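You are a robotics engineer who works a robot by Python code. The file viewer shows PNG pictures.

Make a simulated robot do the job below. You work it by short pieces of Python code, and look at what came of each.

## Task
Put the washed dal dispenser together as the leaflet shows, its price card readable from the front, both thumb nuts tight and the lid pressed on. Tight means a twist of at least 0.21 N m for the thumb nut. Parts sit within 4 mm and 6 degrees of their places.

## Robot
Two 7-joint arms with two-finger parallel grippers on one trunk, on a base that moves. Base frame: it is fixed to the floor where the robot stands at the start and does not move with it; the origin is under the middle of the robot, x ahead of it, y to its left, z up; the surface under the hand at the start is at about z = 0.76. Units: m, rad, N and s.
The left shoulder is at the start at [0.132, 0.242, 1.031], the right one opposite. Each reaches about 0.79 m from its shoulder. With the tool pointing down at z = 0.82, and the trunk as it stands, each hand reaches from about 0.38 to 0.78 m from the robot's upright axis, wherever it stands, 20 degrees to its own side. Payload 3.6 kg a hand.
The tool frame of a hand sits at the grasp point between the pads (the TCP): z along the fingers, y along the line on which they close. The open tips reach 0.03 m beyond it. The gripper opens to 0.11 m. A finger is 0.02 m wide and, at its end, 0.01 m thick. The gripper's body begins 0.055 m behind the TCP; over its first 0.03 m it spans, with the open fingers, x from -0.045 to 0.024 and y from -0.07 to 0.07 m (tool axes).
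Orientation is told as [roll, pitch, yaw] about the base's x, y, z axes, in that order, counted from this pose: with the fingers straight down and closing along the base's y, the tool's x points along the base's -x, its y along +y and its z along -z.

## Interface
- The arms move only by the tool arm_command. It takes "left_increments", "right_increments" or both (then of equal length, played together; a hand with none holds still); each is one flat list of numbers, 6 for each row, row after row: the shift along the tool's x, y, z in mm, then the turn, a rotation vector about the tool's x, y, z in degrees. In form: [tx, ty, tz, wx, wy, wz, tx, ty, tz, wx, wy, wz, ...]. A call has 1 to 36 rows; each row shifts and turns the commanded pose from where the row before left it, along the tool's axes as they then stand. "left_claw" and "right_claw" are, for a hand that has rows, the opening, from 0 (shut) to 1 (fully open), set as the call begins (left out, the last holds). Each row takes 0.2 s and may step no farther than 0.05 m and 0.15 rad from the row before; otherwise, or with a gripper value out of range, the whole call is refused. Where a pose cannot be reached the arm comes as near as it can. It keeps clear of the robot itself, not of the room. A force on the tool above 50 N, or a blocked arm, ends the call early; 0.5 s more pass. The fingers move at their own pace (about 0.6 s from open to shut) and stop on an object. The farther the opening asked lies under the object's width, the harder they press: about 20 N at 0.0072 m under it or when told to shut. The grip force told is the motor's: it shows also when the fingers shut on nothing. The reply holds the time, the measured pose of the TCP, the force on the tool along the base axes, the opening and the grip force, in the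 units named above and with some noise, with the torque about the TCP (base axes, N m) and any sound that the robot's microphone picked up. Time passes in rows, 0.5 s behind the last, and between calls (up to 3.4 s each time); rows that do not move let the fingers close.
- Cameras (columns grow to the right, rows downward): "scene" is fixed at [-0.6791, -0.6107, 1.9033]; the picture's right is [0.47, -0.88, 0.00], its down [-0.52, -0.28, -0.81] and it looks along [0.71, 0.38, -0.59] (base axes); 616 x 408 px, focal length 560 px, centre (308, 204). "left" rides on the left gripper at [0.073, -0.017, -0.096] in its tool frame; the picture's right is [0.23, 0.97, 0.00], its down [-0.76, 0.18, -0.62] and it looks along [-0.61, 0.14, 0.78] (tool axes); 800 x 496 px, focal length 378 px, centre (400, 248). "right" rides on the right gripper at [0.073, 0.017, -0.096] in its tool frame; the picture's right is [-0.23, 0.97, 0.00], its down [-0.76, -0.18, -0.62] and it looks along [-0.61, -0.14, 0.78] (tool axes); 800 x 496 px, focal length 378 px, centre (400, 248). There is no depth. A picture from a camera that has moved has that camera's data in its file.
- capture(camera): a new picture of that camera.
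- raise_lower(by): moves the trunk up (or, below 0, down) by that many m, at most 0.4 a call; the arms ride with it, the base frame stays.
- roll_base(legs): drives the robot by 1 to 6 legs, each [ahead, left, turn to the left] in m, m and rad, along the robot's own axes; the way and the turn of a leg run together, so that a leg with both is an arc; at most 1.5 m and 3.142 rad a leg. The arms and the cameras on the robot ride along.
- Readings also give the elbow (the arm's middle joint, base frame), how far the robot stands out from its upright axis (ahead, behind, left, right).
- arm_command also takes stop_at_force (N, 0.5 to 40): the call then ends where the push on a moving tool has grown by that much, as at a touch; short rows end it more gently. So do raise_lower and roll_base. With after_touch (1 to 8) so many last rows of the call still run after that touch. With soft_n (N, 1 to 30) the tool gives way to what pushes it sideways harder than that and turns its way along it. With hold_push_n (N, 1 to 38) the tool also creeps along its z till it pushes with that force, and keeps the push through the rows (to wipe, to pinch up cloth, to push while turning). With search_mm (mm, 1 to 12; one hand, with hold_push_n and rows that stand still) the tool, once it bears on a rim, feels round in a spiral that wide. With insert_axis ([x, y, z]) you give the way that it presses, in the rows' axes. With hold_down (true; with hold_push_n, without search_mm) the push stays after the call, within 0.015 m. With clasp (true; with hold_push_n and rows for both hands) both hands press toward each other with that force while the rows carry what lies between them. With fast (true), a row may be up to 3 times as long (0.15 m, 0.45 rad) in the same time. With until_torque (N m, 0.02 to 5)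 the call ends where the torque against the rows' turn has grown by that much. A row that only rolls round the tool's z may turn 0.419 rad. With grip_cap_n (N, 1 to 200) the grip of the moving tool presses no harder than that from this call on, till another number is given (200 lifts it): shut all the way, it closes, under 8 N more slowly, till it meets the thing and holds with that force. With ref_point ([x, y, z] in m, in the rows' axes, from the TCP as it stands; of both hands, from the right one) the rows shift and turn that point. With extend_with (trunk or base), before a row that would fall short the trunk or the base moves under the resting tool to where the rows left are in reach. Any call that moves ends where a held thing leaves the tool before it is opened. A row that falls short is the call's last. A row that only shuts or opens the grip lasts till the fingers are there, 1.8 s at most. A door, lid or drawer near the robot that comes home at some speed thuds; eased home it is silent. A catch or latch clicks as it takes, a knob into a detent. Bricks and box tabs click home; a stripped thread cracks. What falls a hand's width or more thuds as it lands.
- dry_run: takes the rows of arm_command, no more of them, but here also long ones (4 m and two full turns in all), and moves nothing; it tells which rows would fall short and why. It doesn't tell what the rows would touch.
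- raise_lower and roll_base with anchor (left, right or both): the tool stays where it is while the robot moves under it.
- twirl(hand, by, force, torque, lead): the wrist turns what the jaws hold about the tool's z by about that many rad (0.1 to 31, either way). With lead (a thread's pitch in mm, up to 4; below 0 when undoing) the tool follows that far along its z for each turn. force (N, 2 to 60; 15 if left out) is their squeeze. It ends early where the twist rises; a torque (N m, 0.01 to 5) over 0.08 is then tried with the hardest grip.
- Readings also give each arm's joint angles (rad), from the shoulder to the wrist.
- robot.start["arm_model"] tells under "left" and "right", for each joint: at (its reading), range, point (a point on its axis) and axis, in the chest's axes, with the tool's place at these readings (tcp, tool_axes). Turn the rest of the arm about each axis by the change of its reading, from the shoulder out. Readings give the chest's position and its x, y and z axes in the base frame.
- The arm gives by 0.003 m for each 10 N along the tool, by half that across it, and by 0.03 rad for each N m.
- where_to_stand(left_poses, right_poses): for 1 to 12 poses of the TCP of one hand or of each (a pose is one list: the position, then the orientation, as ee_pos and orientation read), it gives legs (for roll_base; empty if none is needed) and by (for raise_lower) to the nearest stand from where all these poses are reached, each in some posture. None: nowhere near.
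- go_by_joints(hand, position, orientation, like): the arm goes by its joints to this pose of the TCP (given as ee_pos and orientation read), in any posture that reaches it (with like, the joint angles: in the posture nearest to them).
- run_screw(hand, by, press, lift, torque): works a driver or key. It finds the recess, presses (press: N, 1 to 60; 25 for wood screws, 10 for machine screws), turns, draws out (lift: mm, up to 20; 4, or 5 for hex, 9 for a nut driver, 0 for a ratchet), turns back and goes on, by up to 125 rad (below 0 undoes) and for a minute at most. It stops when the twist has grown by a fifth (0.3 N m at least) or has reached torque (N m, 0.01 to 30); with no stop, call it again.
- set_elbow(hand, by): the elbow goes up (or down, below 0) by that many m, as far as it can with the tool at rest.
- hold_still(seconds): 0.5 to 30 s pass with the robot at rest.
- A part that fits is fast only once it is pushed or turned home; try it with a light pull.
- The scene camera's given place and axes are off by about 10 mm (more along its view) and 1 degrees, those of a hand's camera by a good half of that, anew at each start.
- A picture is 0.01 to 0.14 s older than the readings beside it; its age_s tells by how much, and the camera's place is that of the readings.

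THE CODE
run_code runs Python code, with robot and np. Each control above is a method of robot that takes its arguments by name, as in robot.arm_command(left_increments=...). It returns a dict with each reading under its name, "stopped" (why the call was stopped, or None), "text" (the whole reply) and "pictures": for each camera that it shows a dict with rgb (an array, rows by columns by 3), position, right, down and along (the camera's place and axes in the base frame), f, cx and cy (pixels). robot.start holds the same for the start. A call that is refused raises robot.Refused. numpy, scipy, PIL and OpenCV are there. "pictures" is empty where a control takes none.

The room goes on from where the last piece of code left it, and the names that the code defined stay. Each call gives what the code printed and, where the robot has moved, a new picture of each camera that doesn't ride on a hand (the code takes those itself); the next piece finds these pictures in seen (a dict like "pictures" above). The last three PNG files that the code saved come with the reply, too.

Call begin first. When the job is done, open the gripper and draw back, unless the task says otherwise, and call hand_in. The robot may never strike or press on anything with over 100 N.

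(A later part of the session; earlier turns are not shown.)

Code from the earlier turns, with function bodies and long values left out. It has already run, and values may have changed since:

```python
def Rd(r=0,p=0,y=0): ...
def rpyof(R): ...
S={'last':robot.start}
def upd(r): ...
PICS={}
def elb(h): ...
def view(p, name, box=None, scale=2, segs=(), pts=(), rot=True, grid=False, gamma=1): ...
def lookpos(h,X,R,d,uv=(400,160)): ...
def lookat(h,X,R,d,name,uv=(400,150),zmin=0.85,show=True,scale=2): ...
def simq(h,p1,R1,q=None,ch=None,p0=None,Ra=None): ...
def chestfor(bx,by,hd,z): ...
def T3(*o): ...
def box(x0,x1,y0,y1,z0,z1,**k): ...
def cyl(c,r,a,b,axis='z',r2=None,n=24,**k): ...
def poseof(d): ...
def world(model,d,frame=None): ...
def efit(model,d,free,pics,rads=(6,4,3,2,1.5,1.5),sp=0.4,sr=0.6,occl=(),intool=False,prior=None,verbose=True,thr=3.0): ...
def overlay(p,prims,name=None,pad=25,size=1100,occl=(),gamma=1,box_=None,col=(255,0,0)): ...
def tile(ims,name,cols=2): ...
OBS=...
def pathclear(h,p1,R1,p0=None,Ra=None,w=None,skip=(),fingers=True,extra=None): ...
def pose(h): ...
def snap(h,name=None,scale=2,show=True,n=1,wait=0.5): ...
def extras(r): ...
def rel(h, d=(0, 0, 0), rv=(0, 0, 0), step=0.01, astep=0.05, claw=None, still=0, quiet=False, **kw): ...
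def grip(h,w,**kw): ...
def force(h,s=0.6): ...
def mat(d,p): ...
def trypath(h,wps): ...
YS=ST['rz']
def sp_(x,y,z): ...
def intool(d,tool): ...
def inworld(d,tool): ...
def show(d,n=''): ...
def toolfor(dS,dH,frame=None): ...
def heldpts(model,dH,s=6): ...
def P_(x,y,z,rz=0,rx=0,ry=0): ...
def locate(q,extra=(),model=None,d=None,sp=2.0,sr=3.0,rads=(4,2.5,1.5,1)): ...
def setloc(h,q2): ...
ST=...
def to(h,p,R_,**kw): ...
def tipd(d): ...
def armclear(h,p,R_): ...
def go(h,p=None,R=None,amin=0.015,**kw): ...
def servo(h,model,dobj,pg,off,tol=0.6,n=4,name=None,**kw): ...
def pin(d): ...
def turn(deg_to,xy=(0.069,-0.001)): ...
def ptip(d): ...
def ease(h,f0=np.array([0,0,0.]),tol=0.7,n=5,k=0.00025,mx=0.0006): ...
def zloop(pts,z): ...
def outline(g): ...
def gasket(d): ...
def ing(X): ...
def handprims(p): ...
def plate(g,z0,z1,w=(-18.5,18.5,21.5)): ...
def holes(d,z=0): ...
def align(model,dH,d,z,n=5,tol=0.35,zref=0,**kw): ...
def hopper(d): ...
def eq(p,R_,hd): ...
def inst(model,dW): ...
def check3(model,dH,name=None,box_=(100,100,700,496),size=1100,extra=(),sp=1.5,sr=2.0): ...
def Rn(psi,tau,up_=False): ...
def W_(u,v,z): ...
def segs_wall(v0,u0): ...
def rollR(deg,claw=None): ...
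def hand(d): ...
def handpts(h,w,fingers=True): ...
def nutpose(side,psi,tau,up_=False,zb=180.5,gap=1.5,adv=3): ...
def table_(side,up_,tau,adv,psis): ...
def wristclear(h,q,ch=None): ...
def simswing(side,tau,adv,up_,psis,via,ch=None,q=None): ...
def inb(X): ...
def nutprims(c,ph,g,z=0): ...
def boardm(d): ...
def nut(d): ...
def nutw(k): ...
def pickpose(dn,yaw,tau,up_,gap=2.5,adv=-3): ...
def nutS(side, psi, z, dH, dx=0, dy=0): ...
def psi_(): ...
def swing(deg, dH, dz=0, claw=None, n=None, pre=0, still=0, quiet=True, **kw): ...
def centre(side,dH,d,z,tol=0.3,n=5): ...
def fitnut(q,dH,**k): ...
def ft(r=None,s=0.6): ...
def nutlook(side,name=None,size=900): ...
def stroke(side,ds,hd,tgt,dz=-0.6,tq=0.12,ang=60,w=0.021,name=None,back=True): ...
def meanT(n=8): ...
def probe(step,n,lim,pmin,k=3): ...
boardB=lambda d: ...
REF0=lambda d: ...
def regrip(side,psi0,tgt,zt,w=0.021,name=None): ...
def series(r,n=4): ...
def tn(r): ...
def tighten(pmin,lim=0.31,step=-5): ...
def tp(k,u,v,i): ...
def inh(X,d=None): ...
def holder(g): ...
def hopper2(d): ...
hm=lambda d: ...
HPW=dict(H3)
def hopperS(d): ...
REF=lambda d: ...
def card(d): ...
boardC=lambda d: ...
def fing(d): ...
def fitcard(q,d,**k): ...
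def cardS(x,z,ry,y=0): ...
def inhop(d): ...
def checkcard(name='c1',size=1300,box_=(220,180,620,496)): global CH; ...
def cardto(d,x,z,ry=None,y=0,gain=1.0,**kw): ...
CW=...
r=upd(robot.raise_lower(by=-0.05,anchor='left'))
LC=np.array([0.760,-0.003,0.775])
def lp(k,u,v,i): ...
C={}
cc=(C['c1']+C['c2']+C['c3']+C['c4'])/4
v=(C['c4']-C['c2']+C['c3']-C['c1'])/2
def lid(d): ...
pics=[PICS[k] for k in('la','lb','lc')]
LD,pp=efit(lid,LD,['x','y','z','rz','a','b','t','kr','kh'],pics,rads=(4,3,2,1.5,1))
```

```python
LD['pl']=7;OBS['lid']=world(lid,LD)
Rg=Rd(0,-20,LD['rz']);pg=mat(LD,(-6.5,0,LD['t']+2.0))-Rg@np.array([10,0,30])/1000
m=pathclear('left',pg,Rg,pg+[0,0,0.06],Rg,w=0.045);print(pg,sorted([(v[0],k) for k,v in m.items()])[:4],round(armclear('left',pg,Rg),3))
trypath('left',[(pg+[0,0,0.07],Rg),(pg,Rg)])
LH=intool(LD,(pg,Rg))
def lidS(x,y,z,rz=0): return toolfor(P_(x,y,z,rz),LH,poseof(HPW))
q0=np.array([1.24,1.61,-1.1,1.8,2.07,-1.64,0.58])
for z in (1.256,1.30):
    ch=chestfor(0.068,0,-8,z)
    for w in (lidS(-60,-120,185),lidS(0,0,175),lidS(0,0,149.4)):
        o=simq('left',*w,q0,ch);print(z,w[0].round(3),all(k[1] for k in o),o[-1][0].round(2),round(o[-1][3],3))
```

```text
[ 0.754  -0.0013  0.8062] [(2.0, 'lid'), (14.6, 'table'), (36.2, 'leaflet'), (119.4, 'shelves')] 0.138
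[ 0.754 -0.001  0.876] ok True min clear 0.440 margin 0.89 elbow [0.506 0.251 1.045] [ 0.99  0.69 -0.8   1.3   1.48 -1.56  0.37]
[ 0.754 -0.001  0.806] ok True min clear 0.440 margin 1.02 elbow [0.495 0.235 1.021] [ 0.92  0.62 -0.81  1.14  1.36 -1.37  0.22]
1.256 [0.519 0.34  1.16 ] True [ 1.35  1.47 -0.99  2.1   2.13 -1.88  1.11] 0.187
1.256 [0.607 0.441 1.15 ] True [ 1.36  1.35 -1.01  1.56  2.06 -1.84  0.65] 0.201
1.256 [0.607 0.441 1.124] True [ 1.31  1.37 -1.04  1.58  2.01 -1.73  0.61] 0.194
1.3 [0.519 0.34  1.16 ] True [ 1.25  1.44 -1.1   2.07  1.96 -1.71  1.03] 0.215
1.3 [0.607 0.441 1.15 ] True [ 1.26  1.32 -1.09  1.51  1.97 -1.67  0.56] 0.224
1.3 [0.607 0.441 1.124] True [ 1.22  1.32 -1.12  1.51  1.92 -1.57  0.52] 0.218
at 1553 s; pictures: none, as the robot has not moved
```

```python
a,b=pose('left')
go('left',a+[0,0,0.03],b,quiet=True,claw=0.4)
go('left',pg+[0,0,0.06],Rg,quiet=True,step=0.015)
go('left',pg+[0,0,0.025],Rg,quiet=True,step=0.01,minc=5)
q2,e=servo('left',lid,LD,pg,np.array([0,0,0.025]),tol=0.6)
r=to('left',pg,Rg,step=0.003,stop_at_force=2.5,still=1);assert not r['stopped']
q2,e=servo('left',lid,LD,pg,np.zeros(3),tol=0.4)
overlay(q2,world(lid,LD),'n1',box_=(200,170,600,440),size=1100);print(np.degrees(rpyof(q2['tool'][1])))
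```

```text
locate: shift [0.1 0.  0.9] turn [-0.02 -0.01  0.01] score 0.41
  err [ 0.52 -0.18  0.41]
left t 1561.0 pos [0.7542, 0.0004, 0.8037] rpy [ -0.6 -20.  -53.5] F [0.3, -0.6, -0.5] T [0.0, 0.01, 0.02] w 0.0436 gf 0.1 stopped: None
locate: shift [-1.7 -0.1  1.3] turn [ 0.03  0.01 -0.  ] score 0.41
  err [ 0.75 -0.61  0.5 ]
locate: shift [-1.5  0.8  0.6] turn [0.02 0.01 0.  ] score 0.40
  err [ 0.41 -0.33 -0.06]
locate: shift [-1.   0.4  1. ] turn [ 0.01  0.   -0.  ] score 0.44
  err [-0.18  0.06 -0.16]
[ -0.5156 -19.8762 -53.413 ]
at 1564 s; pictures: scene, n1.png
```

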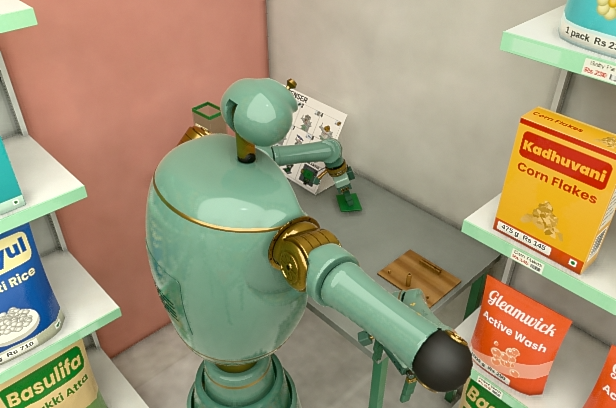

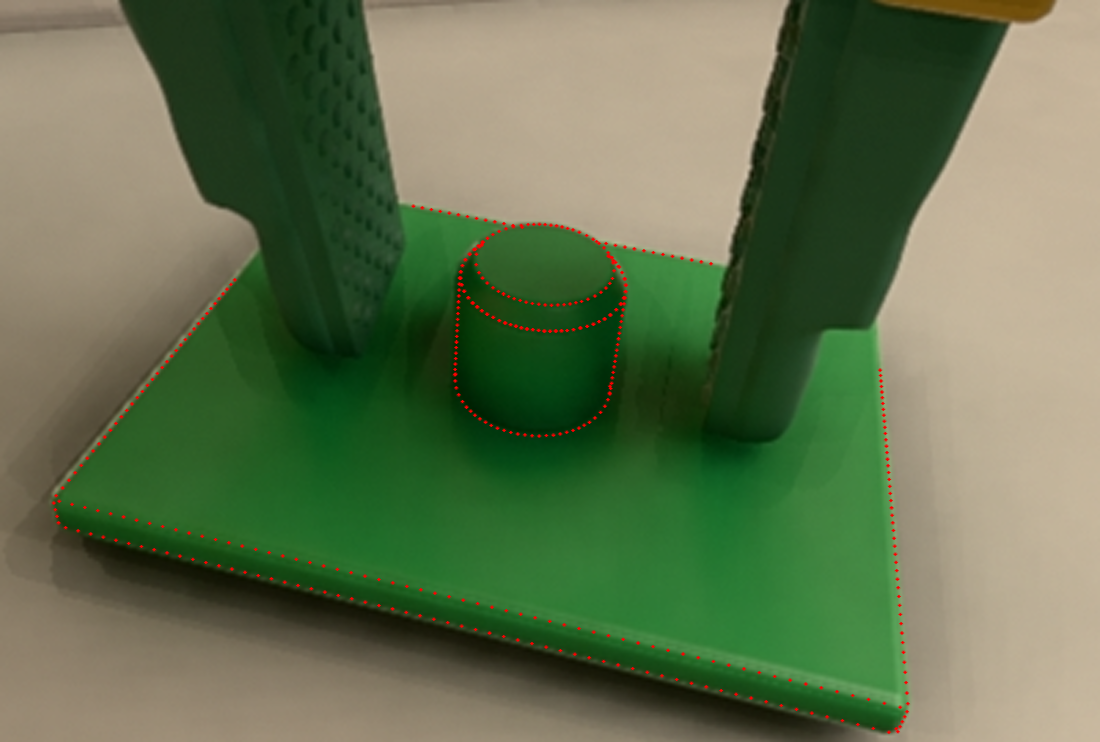

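```python
grip('left',0.025,quiet=True)
r=rel('left',claw=0.0,still=4);assert 0.018<r['left_grip_width']<0.023
r=rel('left',(0,0,0.012),step=0.003,stop_at_force=5,still=1);assert not r['stopped']
rel('left',(0,0,0.03),step=0.008,still=1,quiet=True)
q=snap('left',n=3)
LH0=intool(LD,q2['tool']);show(LH0,'expected')
def fitlid(q,d,**k): return efit(lid,d,['x','y','z','ry','rz','rx'],[q],intool=True,rads=(3,2,1.5,1),prior=dict(x=1,y=1,z=1,rx=1,ry=2,rz=2),**k)[0]
LH=fitlid(q,LH0);show(inworld(LH,q['tool']),'world')
overlay(q,world(lid,LH,q['tool']),'n1',box_=(200,170,600,440),size=1100);
```

```text
left t 1566.1 pos [0.756, -0.0009, 0.8065] rpy [ -0.1 -19.9 -53.6] F [0.7, 0.0, -0.5] T [0.02, 0.01, 0.0] w 0.0208 gf 20.4 stopped: None
left t 1567.5 pos [0.7564, -0.0009, 0.8175] rpy [ -0.1 -19.9 -53.6] F [0.8, -0.3, -0.3] T [0.02, 0.02, -0.02] w 0.0208 gf 20.6 stopped: None
expected x=6.19 y=0.24 z=38.34 rx=-179.43 ry=-19.87 rz=179.76
n 281 med 0.14 x=6.07(0.06) y=-0.34(0.04) z=38.30(0.09) ry=-19.82(0.12) rz=179.83(0.10) rx=-179.66(0.16)
world x=759.64 y=-8.50 z=810.24 rx=0.27 ry=-0.09 rz=-53.44
at 1569 s; pictures: scene, n1.png
```

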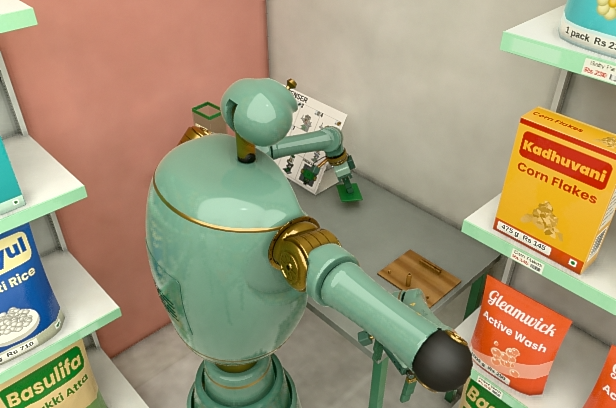

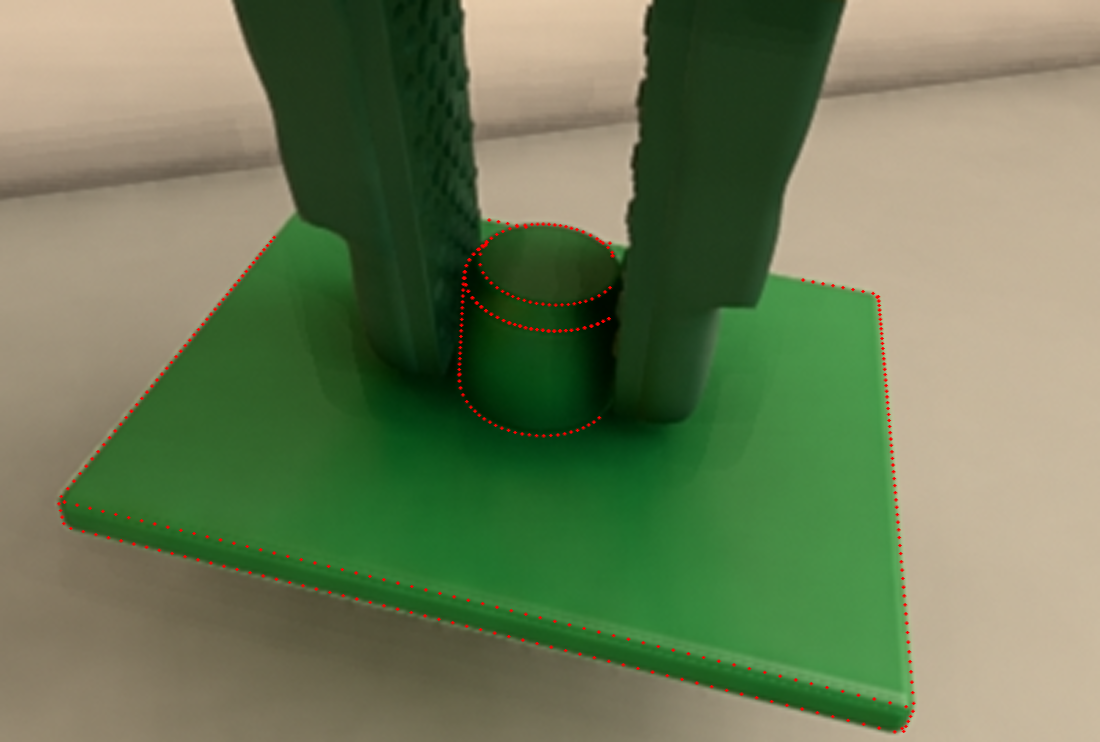

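```python
del OBS['lid'];hp=heldpts(lid,LH,s=8)
go('left',(0.68,-0.02,0.93),Rd(0,-20,-45),held=hp,quiet=True,step=0.02)
go('left',(0.62,0.03,1.08),Rd(0,-20,-35),held=hp,quiet=True,step=0.02)
r=upd(robot.raise_lower(by=0.08));extras(r);print(r['stopped'],r['chest position'],pose('left')[0],pose('right')[0])
turn(-8)
go('left',*lidS(-20,-130,190),held=hp,quiet=True,step=0.02)
go('left',*lidS(0,0,178),held=hp,step=0.015)
def checklid(name='c1',size=1300,box_=(150,170,650,496),fit=True):
    global LH
    q=snap('left',n=3)
    if fit: LH=fitlid(q,LH,verbose=False)
    q2=locate(q,world(lid,LH,q['tool'])+OBS['spout'],model=REF2,d=ST,sp=2,sr=0.7);setloc('left',q2)
    d=inhop(inworld(LH,q2['tool']));show(d,'lid');show(LH,'  in hand')
    if name: overlay(q2,world(REF2,ST)+world(lid,LH,q2['tool']),name,size=size,box_=box_,gamma=0.8)
    return d,q2
REF2=lambda d:REF(d)+inst(card,CW)
d,q2=checklid()
```

```text
None [0.0934, -0.0143, 1.2795] [0.6218 0.0289 1.1593] [ 0.1007 -0.4101  0.9467]
{'left': (np.float64(0.246), np.float64(0.271), np.float64(0.136)), 'right': (np.float64(0.16), np.float64(0.119), np.float64(0.1))}
[0.0678, -0.0013, -0.141] None [0.5801 0.2085 1.161 ] (array([0.3648, 0.4617, 1.2654]), np.float64(0.2864062297347201)) (array([ 0.059 , -0.5597,  1.2625]), np.float64(0.3114534881529042))
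left t 1581.9 pos [0.6078, 0.4416, 1.1521] rpy [ -0.2 -19.8 -14.5] F [-0.1, 0.4, -0.6] T [0.02, 0.02, -0.02] w 0.0208 gf 20.3 stopped: None
   elbow [0.2703 0.5207 1.2669] 0.215 q [1.372, 1.412, -1.086, 1.609, 2.044, -1.731, 0.604]
locate: shift [ 0.1  0.3 -0.7] turn [-0.   -0.02  0.02] score 0.61
lid x=0.47 y=-0.37 z=176.87 rx=-0.05 ry=0.12 rz=-0.20
  in hand x=6.21 y=-0.28 z=38.13 rx=-179.80 ry=-19.86 rz=179.88
at 1582 s; pictures: scene, c1.png
```

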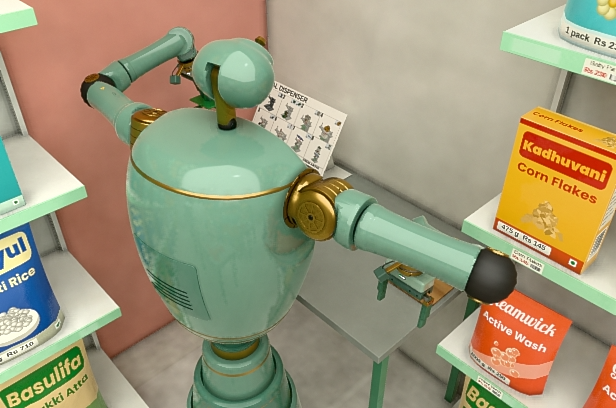

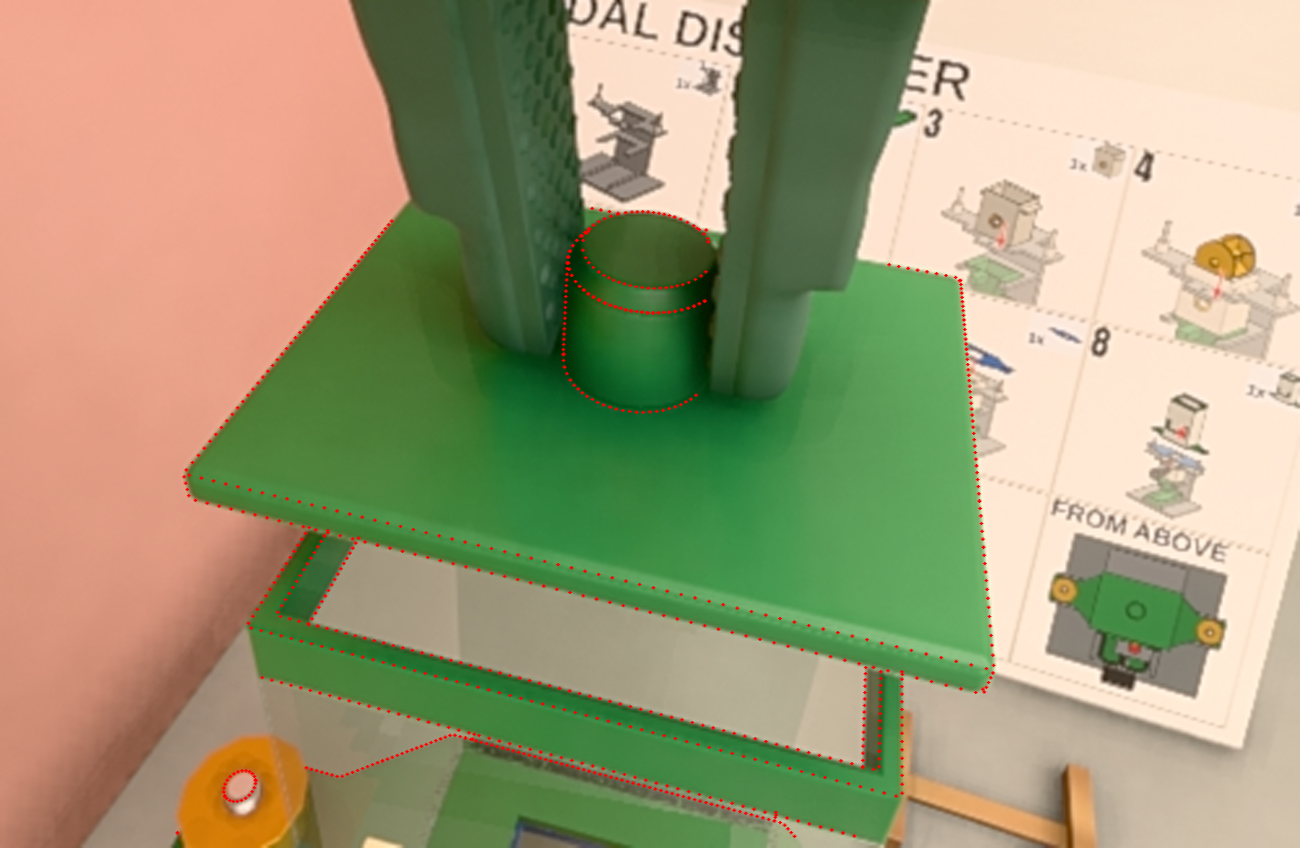

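```python
def lidto(d,z,gain=0.8,**kw):
    t,Rh=poseof(HPW);e=np.array([-d['x']*gain,-d['y']*gain,z-d['z']])
    r=rel('left',Rh@e/1000,**dict(dict(step=0.002,still=1,quiet=True,stop_at_force=2.5),**kw));print('F',r['left_force'],r['stopped'] or '');extras(r) if not r['stopped'] else None;return r
r=lidto(d,160);assert not r['stopped'];d,q2=checklid(None)
for i in range(3):
    if abs(d['x'])<0.3 and abs(d['y'])<0.3: break
    lidto(d,159.5);d,q2=checklid(None)
f0=force('left');print(f0)
r=rel('left',(0,0,-0.013),step=0.0007,stop_at_force=3,still=1)
d,q2=checklid();print(force('left')-f0)
```

```text
F [0.3, -0.6, -1.1] 
locate: shift [-0.3  0.5  0.1] turn [-0.03 -0.07  0.03] score 0.63
lid x=-1.33 y=-0.26 z=161.50 rx=-0.08 ry=0.05 rz=-0.12
  in hand x=6.23 y=-0.27 z=38.14 rx=-179.80 ry=-19.89 rz=179.85
F [-0.7, 0.2, -0.3] 
locate: shift [-1.2  0.2  0.6] turn [-0.03 -0.08  0.03] score 0.63
lid x=-0.34 y=-0.90 z=159.98 rx=-0.08 ry=0.06 rz=-0.10
  in hand x=6.24 y=-0.28 z=38.13 rx=-179.80 ry=-19.90 rz=179.85
F [-1.4, -0.6, -0.3] 
locate: shift [-0.2  0.4  0.8] turn [-0.03 -0.08  0.04] score 0.63
lid x=-0.06 y=-0.00 z=158.70 rx=-0.06 ry=0.06 rz=-0.08
  in hand x=6.25 y=-0.27 z=38.13 rx=-179.83 ry=-19.89 rz=179.86
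[ 0.06  0.02 -0.67]
left t 1592.0 pos [0.6085, 0.4418, 1.1258] rpy [ -0.2 -19.9 -14.6] F [0.7, -0.8, 1.2] T [-0.03, -0.04, -0.01] w 0.0208 gf 19.9 stopped: stopped in row 17 (left hand): the force on the tool changed by as much as was asked; the commanded pose now lies on the row's line, as far along as the tool got
   | stopped in row 17 (left hand): the force on the tool changed by as much as was asked; the commanded pose now lies on the row's line, as far along as the tool got
locate: shift [-1.  -0.7  0.6] turn [-0.03 -0.08  0.02] score 0.53
lid x=-0.55 y=0.47 z=151.22 rx=-0.44 ry=0.22 rz=-0.01
  in hand x=6.51 y=-0.17 z=37.95 rx=-180.16 ry=-20.08 rz=179.74
[ 0.26 -0.43  1.42]
at 1593 s; pictures: scene, c1.png
```

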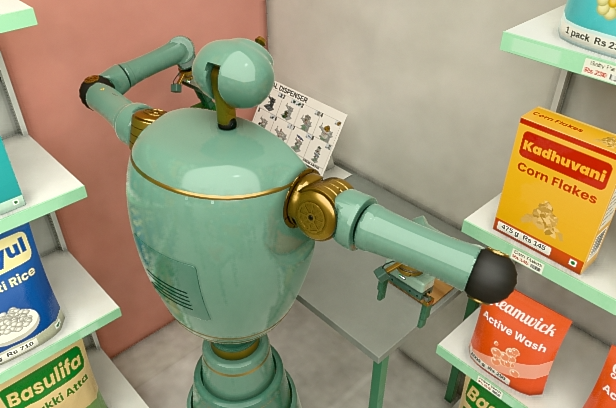

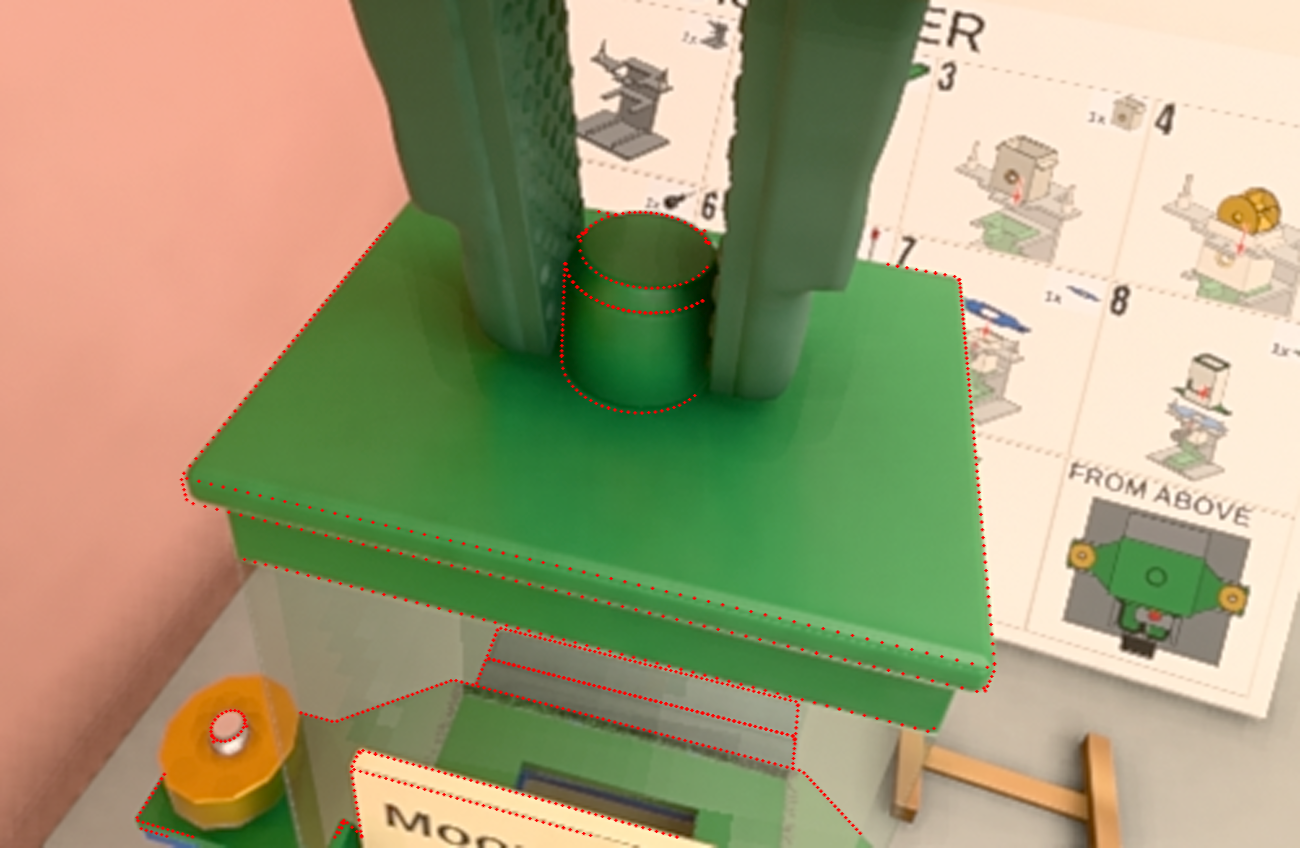

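```python
for i in range(9):
    r=rel('left',(0,0,-0.001),step=0.001,still=2,quiet=True);extras(r);f=np.array(r['left_mean force'])-f0
    print(i,f.round(1),'z %.1f'%(r['left_ee_pos'][2]*1000),r['left_torque'],r['left_grip_width'],r['stopped'] or '')
    if f[2]>22 or r['stopped'] or 'click' in r['text']: break
d,q2=checklid()
```

```text
0 [ 0.5 -0.8  2.1] z 1125.8 [-0.05, -0.03, 0.03] 0.0208 
1 [0.4 0.4 5.8] z 1125.8 [-0.04, 0.02, 0.01] 0.0208 
2 [ 0.9 -0.8  7.8] z 1125.8 [-0.01, 0.0, -0.03] 0.0208 
3 [ 3.6  0.3 10.5] z 1125.7 [-0.03, -0.04, 0.02] 0.0208 
4 [ 3.2  1.4 11.7] z 1125.7 [-0.03, -0.02, -0.01] 0.0208 
5 [ 2.  -0.4 13.2] z 1125.7 [0.0, -0.04, 0.03] 0.0208 
   | heard: snap
6 [ 1.7 -0.3 15. ] z 1124.4 [-0.04, -0.06, 0.01] 0.0208 
7 [ 1.4  1.4 16.9] z 1124.4 [-0.01, -0.1, 0.03] 0.0208 
8 [ 0.6  1.8 18.3] z 1124.3 [-0.01, -0.09, -0.01] 0.0208 
locate: shift [-0.7  0.7  1.5] turn [-0.04 -0.11  0.02] score 0.55
lid x=-0.83 y=0.54 z=151.25 rx=-0.53 ry=0.19 rz=-0.01
  in hand x=6.65 y=-0.22 z=37.80 rx=-180.44 ry=-20.74 rz=179.83
at 1600 s; pictures: scene, c1.png
```

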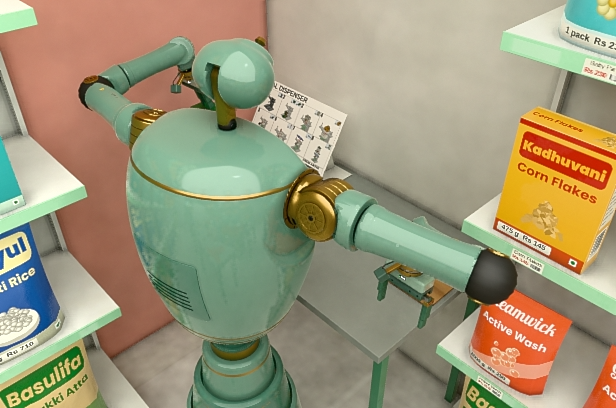

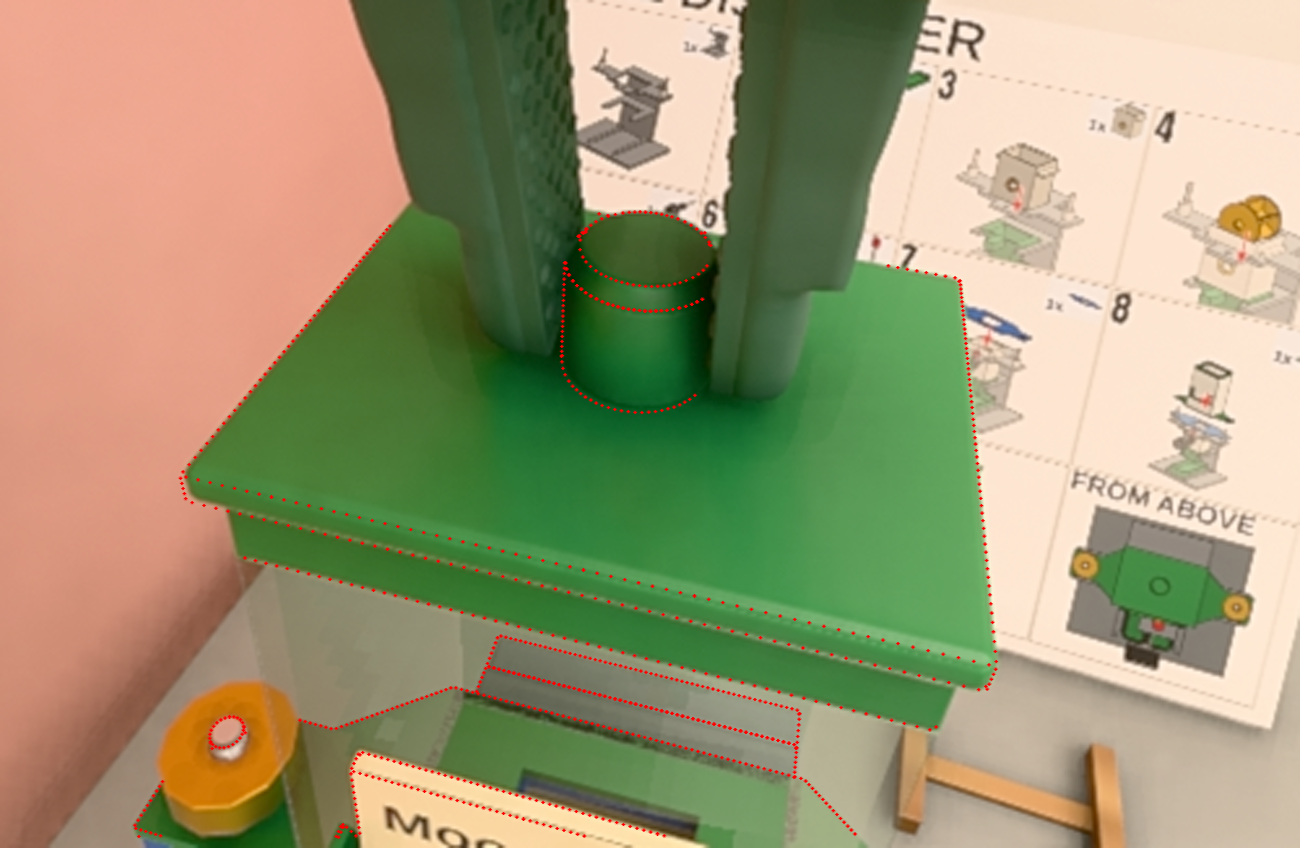

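```python
for i in range(16):
    f=np.array(S['last']['left_mean force'])-f0 if 'left_mean force' in S['last'] else f
    st=0.002 if f[2]>9 else 0.0006 if f[2]>1 else 0.0004
    r=rel('left',(0,0,st),step=0.001,still=2,quiet=True);extras(r);f=np.array(r['left_mean force'])-f0
    print(i,f.round(1),'z %.1f'%(r['left_ee_pos'][2]*1000),r['stopped'] or '')
    if f[2]<-2.2 or 'heard' in r['text']: break
d,q2=checklid(None)
```

```text
0 [ 0.8 -0.4 14.1] z 1124.3 
1 [ 0.2  0.6 12.4] z 1124.3 
2 [-0.8 -0.7  7.3] z 1124.6 
3 [-1.  -0.6  7. ] z 1124.6 
4 [-1.  -0.2  5.4] z 1124.6 
5 [-1.2 -0.4  3. ] z 1124.7 
6 [-3.6 -1.5  1.4] z 1124.7 
7 [-3.1 -1.3  1.4] z 1124.7 
8 [-0.8 -1.4 -1.7] z 1124.7 
9 [-3.  -2.4 -1.5] z 1124.7 
10 [-3.8 -3.4 -3.1] z 1124.7 
locate: shift [-0.6 -0.1  0.8] turn [-0.03 -0.13  0.01] score 0.53
lid x=-0.84 y=0.22 z=151.37 rx=-0.57 ry=0.27 rz=0.04
  in hand x=6.53 y=-0.19 z=37.82 rx=-180.17 ry=-20.16 rz=179.72
at 1609 s; pictures: scene
```

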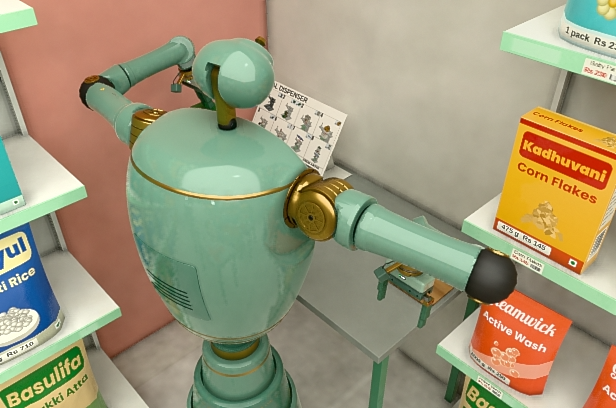

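```python
r=rel('left',(-0.0004,-0.0003,-0.001),step=0.001,still=2,quiet=True);print(r['left_mean force']);extras(r)
r=grip('left',0.05)
r=rel('left',(0,0,0.035),step=0.006,stop_at_force=3,still=1);assert not r['stopped']
LW=inworld(dict(LD,**P_(-0.5,0.3,150.5)),poseof(HPW));OBS['lid']=world(lid,LW)
go('left',sp_(-110,-20,385),Rd(0,-30,YS),quiet=True,claw=1.0)
VIEWS=dict(fa=(15,-55,0.23,(-30,0,322),(400,150)),fb=(50,-50,0.23,(-10,-30,322),(400,150)),fc=(35,-45,0.30,(-10,0,200),(400,160)),fd=(10,-40,0.27,(-30,0,90),(400,160)))
for k,(yw,pit,dd,tg,uv) in VIEWS.items():
    R_=Rd(0,pit,YS+yw);p,c=lookpos('left',sp_(*tg),R_,dd,uv);m=pathclear('left',p,R_,p,R_,w=0.11);kk=min(m,key=lambda k:m[k][0])
    print(k,p.round(3),c.round(3),kk,m[kk],round(armclear('left',p,R_),3));trypath('left',[(p,R_)])
```

```text
[-1.94, -3.4, 0.22]
left t 1611.6 pos [0.607, 0.4425, 1.1241] rpy [ -0.3 -19.9 -14.4] F [-1.2, 0.1, -0.8] T [-0.03, 0.0, 0.02] w 0.0495 gf 0.1 stopped: None
left t 1613.4 pos [0.6082, 0.4418, 1.1611] rpy [ -0.3 -19.9 -14.6] F [1.6, 0.4, -0.7] T [0.0, 0.01, 0.0] w 0.0495 gf 0.1 stopped: None
fa [0.476 0.442 1.136] [0.361 0.422 1.129] lid (50.7, [-10.0, -65.0, 30.0]) 0.01
[0.476 0.442 1.136] ok True min clear 0.060 margin 0.10 elbow [0.05  0.528 1.298] [ 1.5   2.14 -1.61  2.41  1.   -0.68  1.02]
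fb [0.515 0.349 1.145] [0.431 0.267 1.148] lid (60.3, [-10.0, 55.0, 30.0]) 0.081
[0.515 0.349 1.145] ok True min clear 0.131 margin 0.02 elbow [0.267 0.523 1.254] [ 1.17  1.41 -1.11  2.49  1.47 -2.27  2.52]
fc [0.454 0.373 1.051] [0.353 0.315 1.064] shaft (69.6, [-10.0, 55.0, 30.0]) 0.07
[0.454 0.373 1.051] ok False min clear 0.120 margin 0.00 elbow [0.169 0.545 1.289] [ 1.19  1.76 -1.62  2.51  0.76 -1.46  2.12]
fd [0.456 0.448 0.942] [0.341 0.438 0.965] shaft (41.3, [-10.0, 55.0, 30.0]) 0.068
[0.456 0.448 0.942] ok True min clear 0.118 margin 0.33 elbow [0.126 0.545 1.269] [ 1.52  1.87 -2.19  2.12  0.48 -0.46  1.22]
at 1616 s; pictures: scene
```

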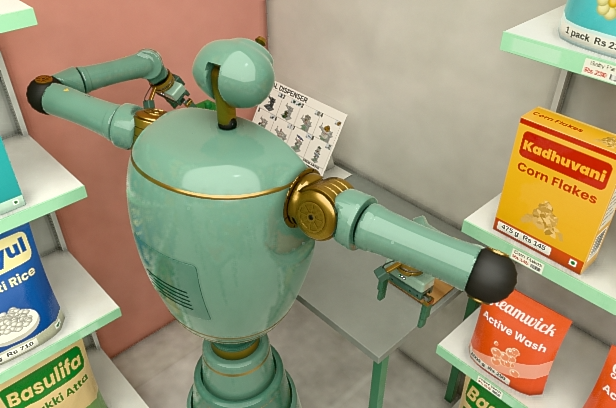

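```python
print(elb('left'))
VIEWS=dict(fa=(0,-38,0.21,(-30,0,322),(400,320)),fb=(35,-38,0.20,(-20,-30,322),(400,320)),fb2=(25,-38,0.20,(-20,-30,322),(400,320)),fc=(30,-25,0.28,(-10,0,200),(400,200)),fd=(20,-32,0.26,(-30,0,90),(400,190)),fe=(50,-30,0.25,(-30,0,80),(400,190)))
for k,(yw,pit,dd,tg,uv) in VIEWS.items():
    R_=Rd(0,pit,YS+yw);p,c=lookpos('left',sp_(*tg),R_,dd,uv);m=pathclear('left',p,R_,p,R_,w=0.11);kk=min(m,key=lambda k:m[k][0])
    print(k,p.round(3),c.round(3),kk,m[kk],round(armclear('left',p,R_),3));trypath('left',[(p,R_)])
```

```text
(array([0.1306, 0.5399, 1.3121]), np.float64(0.13253828537682036))
fa [0.49  0.452 1.068] [0.376 0.462 1.096] lid (51.7, [-10.0, 55.0, 19.0]) 0.061
[0.49  0.452 1.068] ok True min clear 0.111 margin 0.37 elbow [0.109 0.541 1.31 ] [ 1.29  1.97 -1.53  2.14  1.61 -0.68  0.32]
fb [0.515 0.37  1.068] [0.416 0.313 1.095] hopper (47.1, [-10.0, 55.0, 30.0]) 0.085
[0.515 0.37  1.068] ok True min clear 0.135 margin 0.13 elbow [0.216 0.539 1.275] [ 1.13  1.6  -1.3   2.38  1.16 -1.5   1.91]
fb2 [0.508 0.383 1.068] [0.401 0.344 1.095] lid (45.8, [-10.0, 55.0, 14.0]) 0.084
[0.508 0.383 1.068] ok True min clear 0.134 margin 0.14 elbow [0.181 0.544 1.291] [ 1.16  1.73 -1.37  2.37  1.11 -1.22  1.6 ]
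fc [0.488 0.393 1.066] [0.393 0.347 1.118] shaft (49.8, [0.0, 55.0, 30.0]) 0.085
[0.488 0.393 1.066] ok True min clear 0.135 margin 0.20 elbow [0.185 0.543 1.295] [ 1.11  1.72 -1.22  2.31  1.49 -1.39  1.54]
fd [0.47  0.423 0.937] [0.363 0.394 0.976] shaft (29.8, [5.0, -55.0, 30.0]) 0.08
[0.47  0.423 0.937] ok True min clear 0.130 margin 0.31 elbow [0.183 0.544 1.276] [ 1.16  1.7  -1.82  2.16  0.68 -0.77  1.52]
fe [0.506 0.377 0.926] [0.429 0.299 0.968] stand (8.6, [-10.0, -60.0, 30.0]) 0.085
[0.506 0.377 0.926] ok True min clear 0.135 margin 0.27 elbow [0.265 0.519 1.224] [ 1.    1.38 -1.53  2.12  0.97 -1.44  2.24]
at 1616 s; pictures: none, as the robot has not moved
```

```python
go('left',sp_(-100,-70,370),Rd(0,-32,YS+15),quiet=True)
for k in ('fb2','fc','fd'):
    yw,pit,dd,tg,uv=VIEWS[k]
    lookat('left',sp_(*tg),Rd(0,pit,YS+yw),dd,k,uv=uv,zmin=0.9,scale=2)
```

```text
left t 1620.0 pos [0.5092, 0.3847, 1.0669] rpy [  0.2 -37.8  10.6] F [-0.5, 0.2, -0.3] T [0.02, 0.02, 0.01] w 0.1097 gf 0.0 stopped: None
   elbow [0.18   0.5447 1.2906] 0.178 q [1.14, 1.726, -1.351, 2.365, 1.103, -1.204, 1.59]
left t 1621.4 pos [0.4875, 0.3925, 1.0656] rpy [  0.  -25.3  15.6] F [0.3, -0.1, 0.3] T [0.0, -0.03, -0.01] w 0.1097 gf 0.1 stopped: None
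   elbow [0.1851 0.544  1.296 ] 0.183 q [1.143, 1.717, -1.269, 2.311, 1.475, -1.386, 1.546]
left t 1624.0 pos [0.4698, 0.4228, 0.9355] rpy [ -0.5 -31.6   6.2] F [0.3, 0.2, 0.1] T [0.0, 0.02, -0.01] w 0.1097 gf 0.0 stopped: None
   elbow [0.1874 0.5423 1.2817] 0.186 q [0.934, 1.689, -1.614, 2.149, 0.656, -0.747, 1.56]
at 1625 s; pictures: scene, fb2.png, fc.png, fd.png
```

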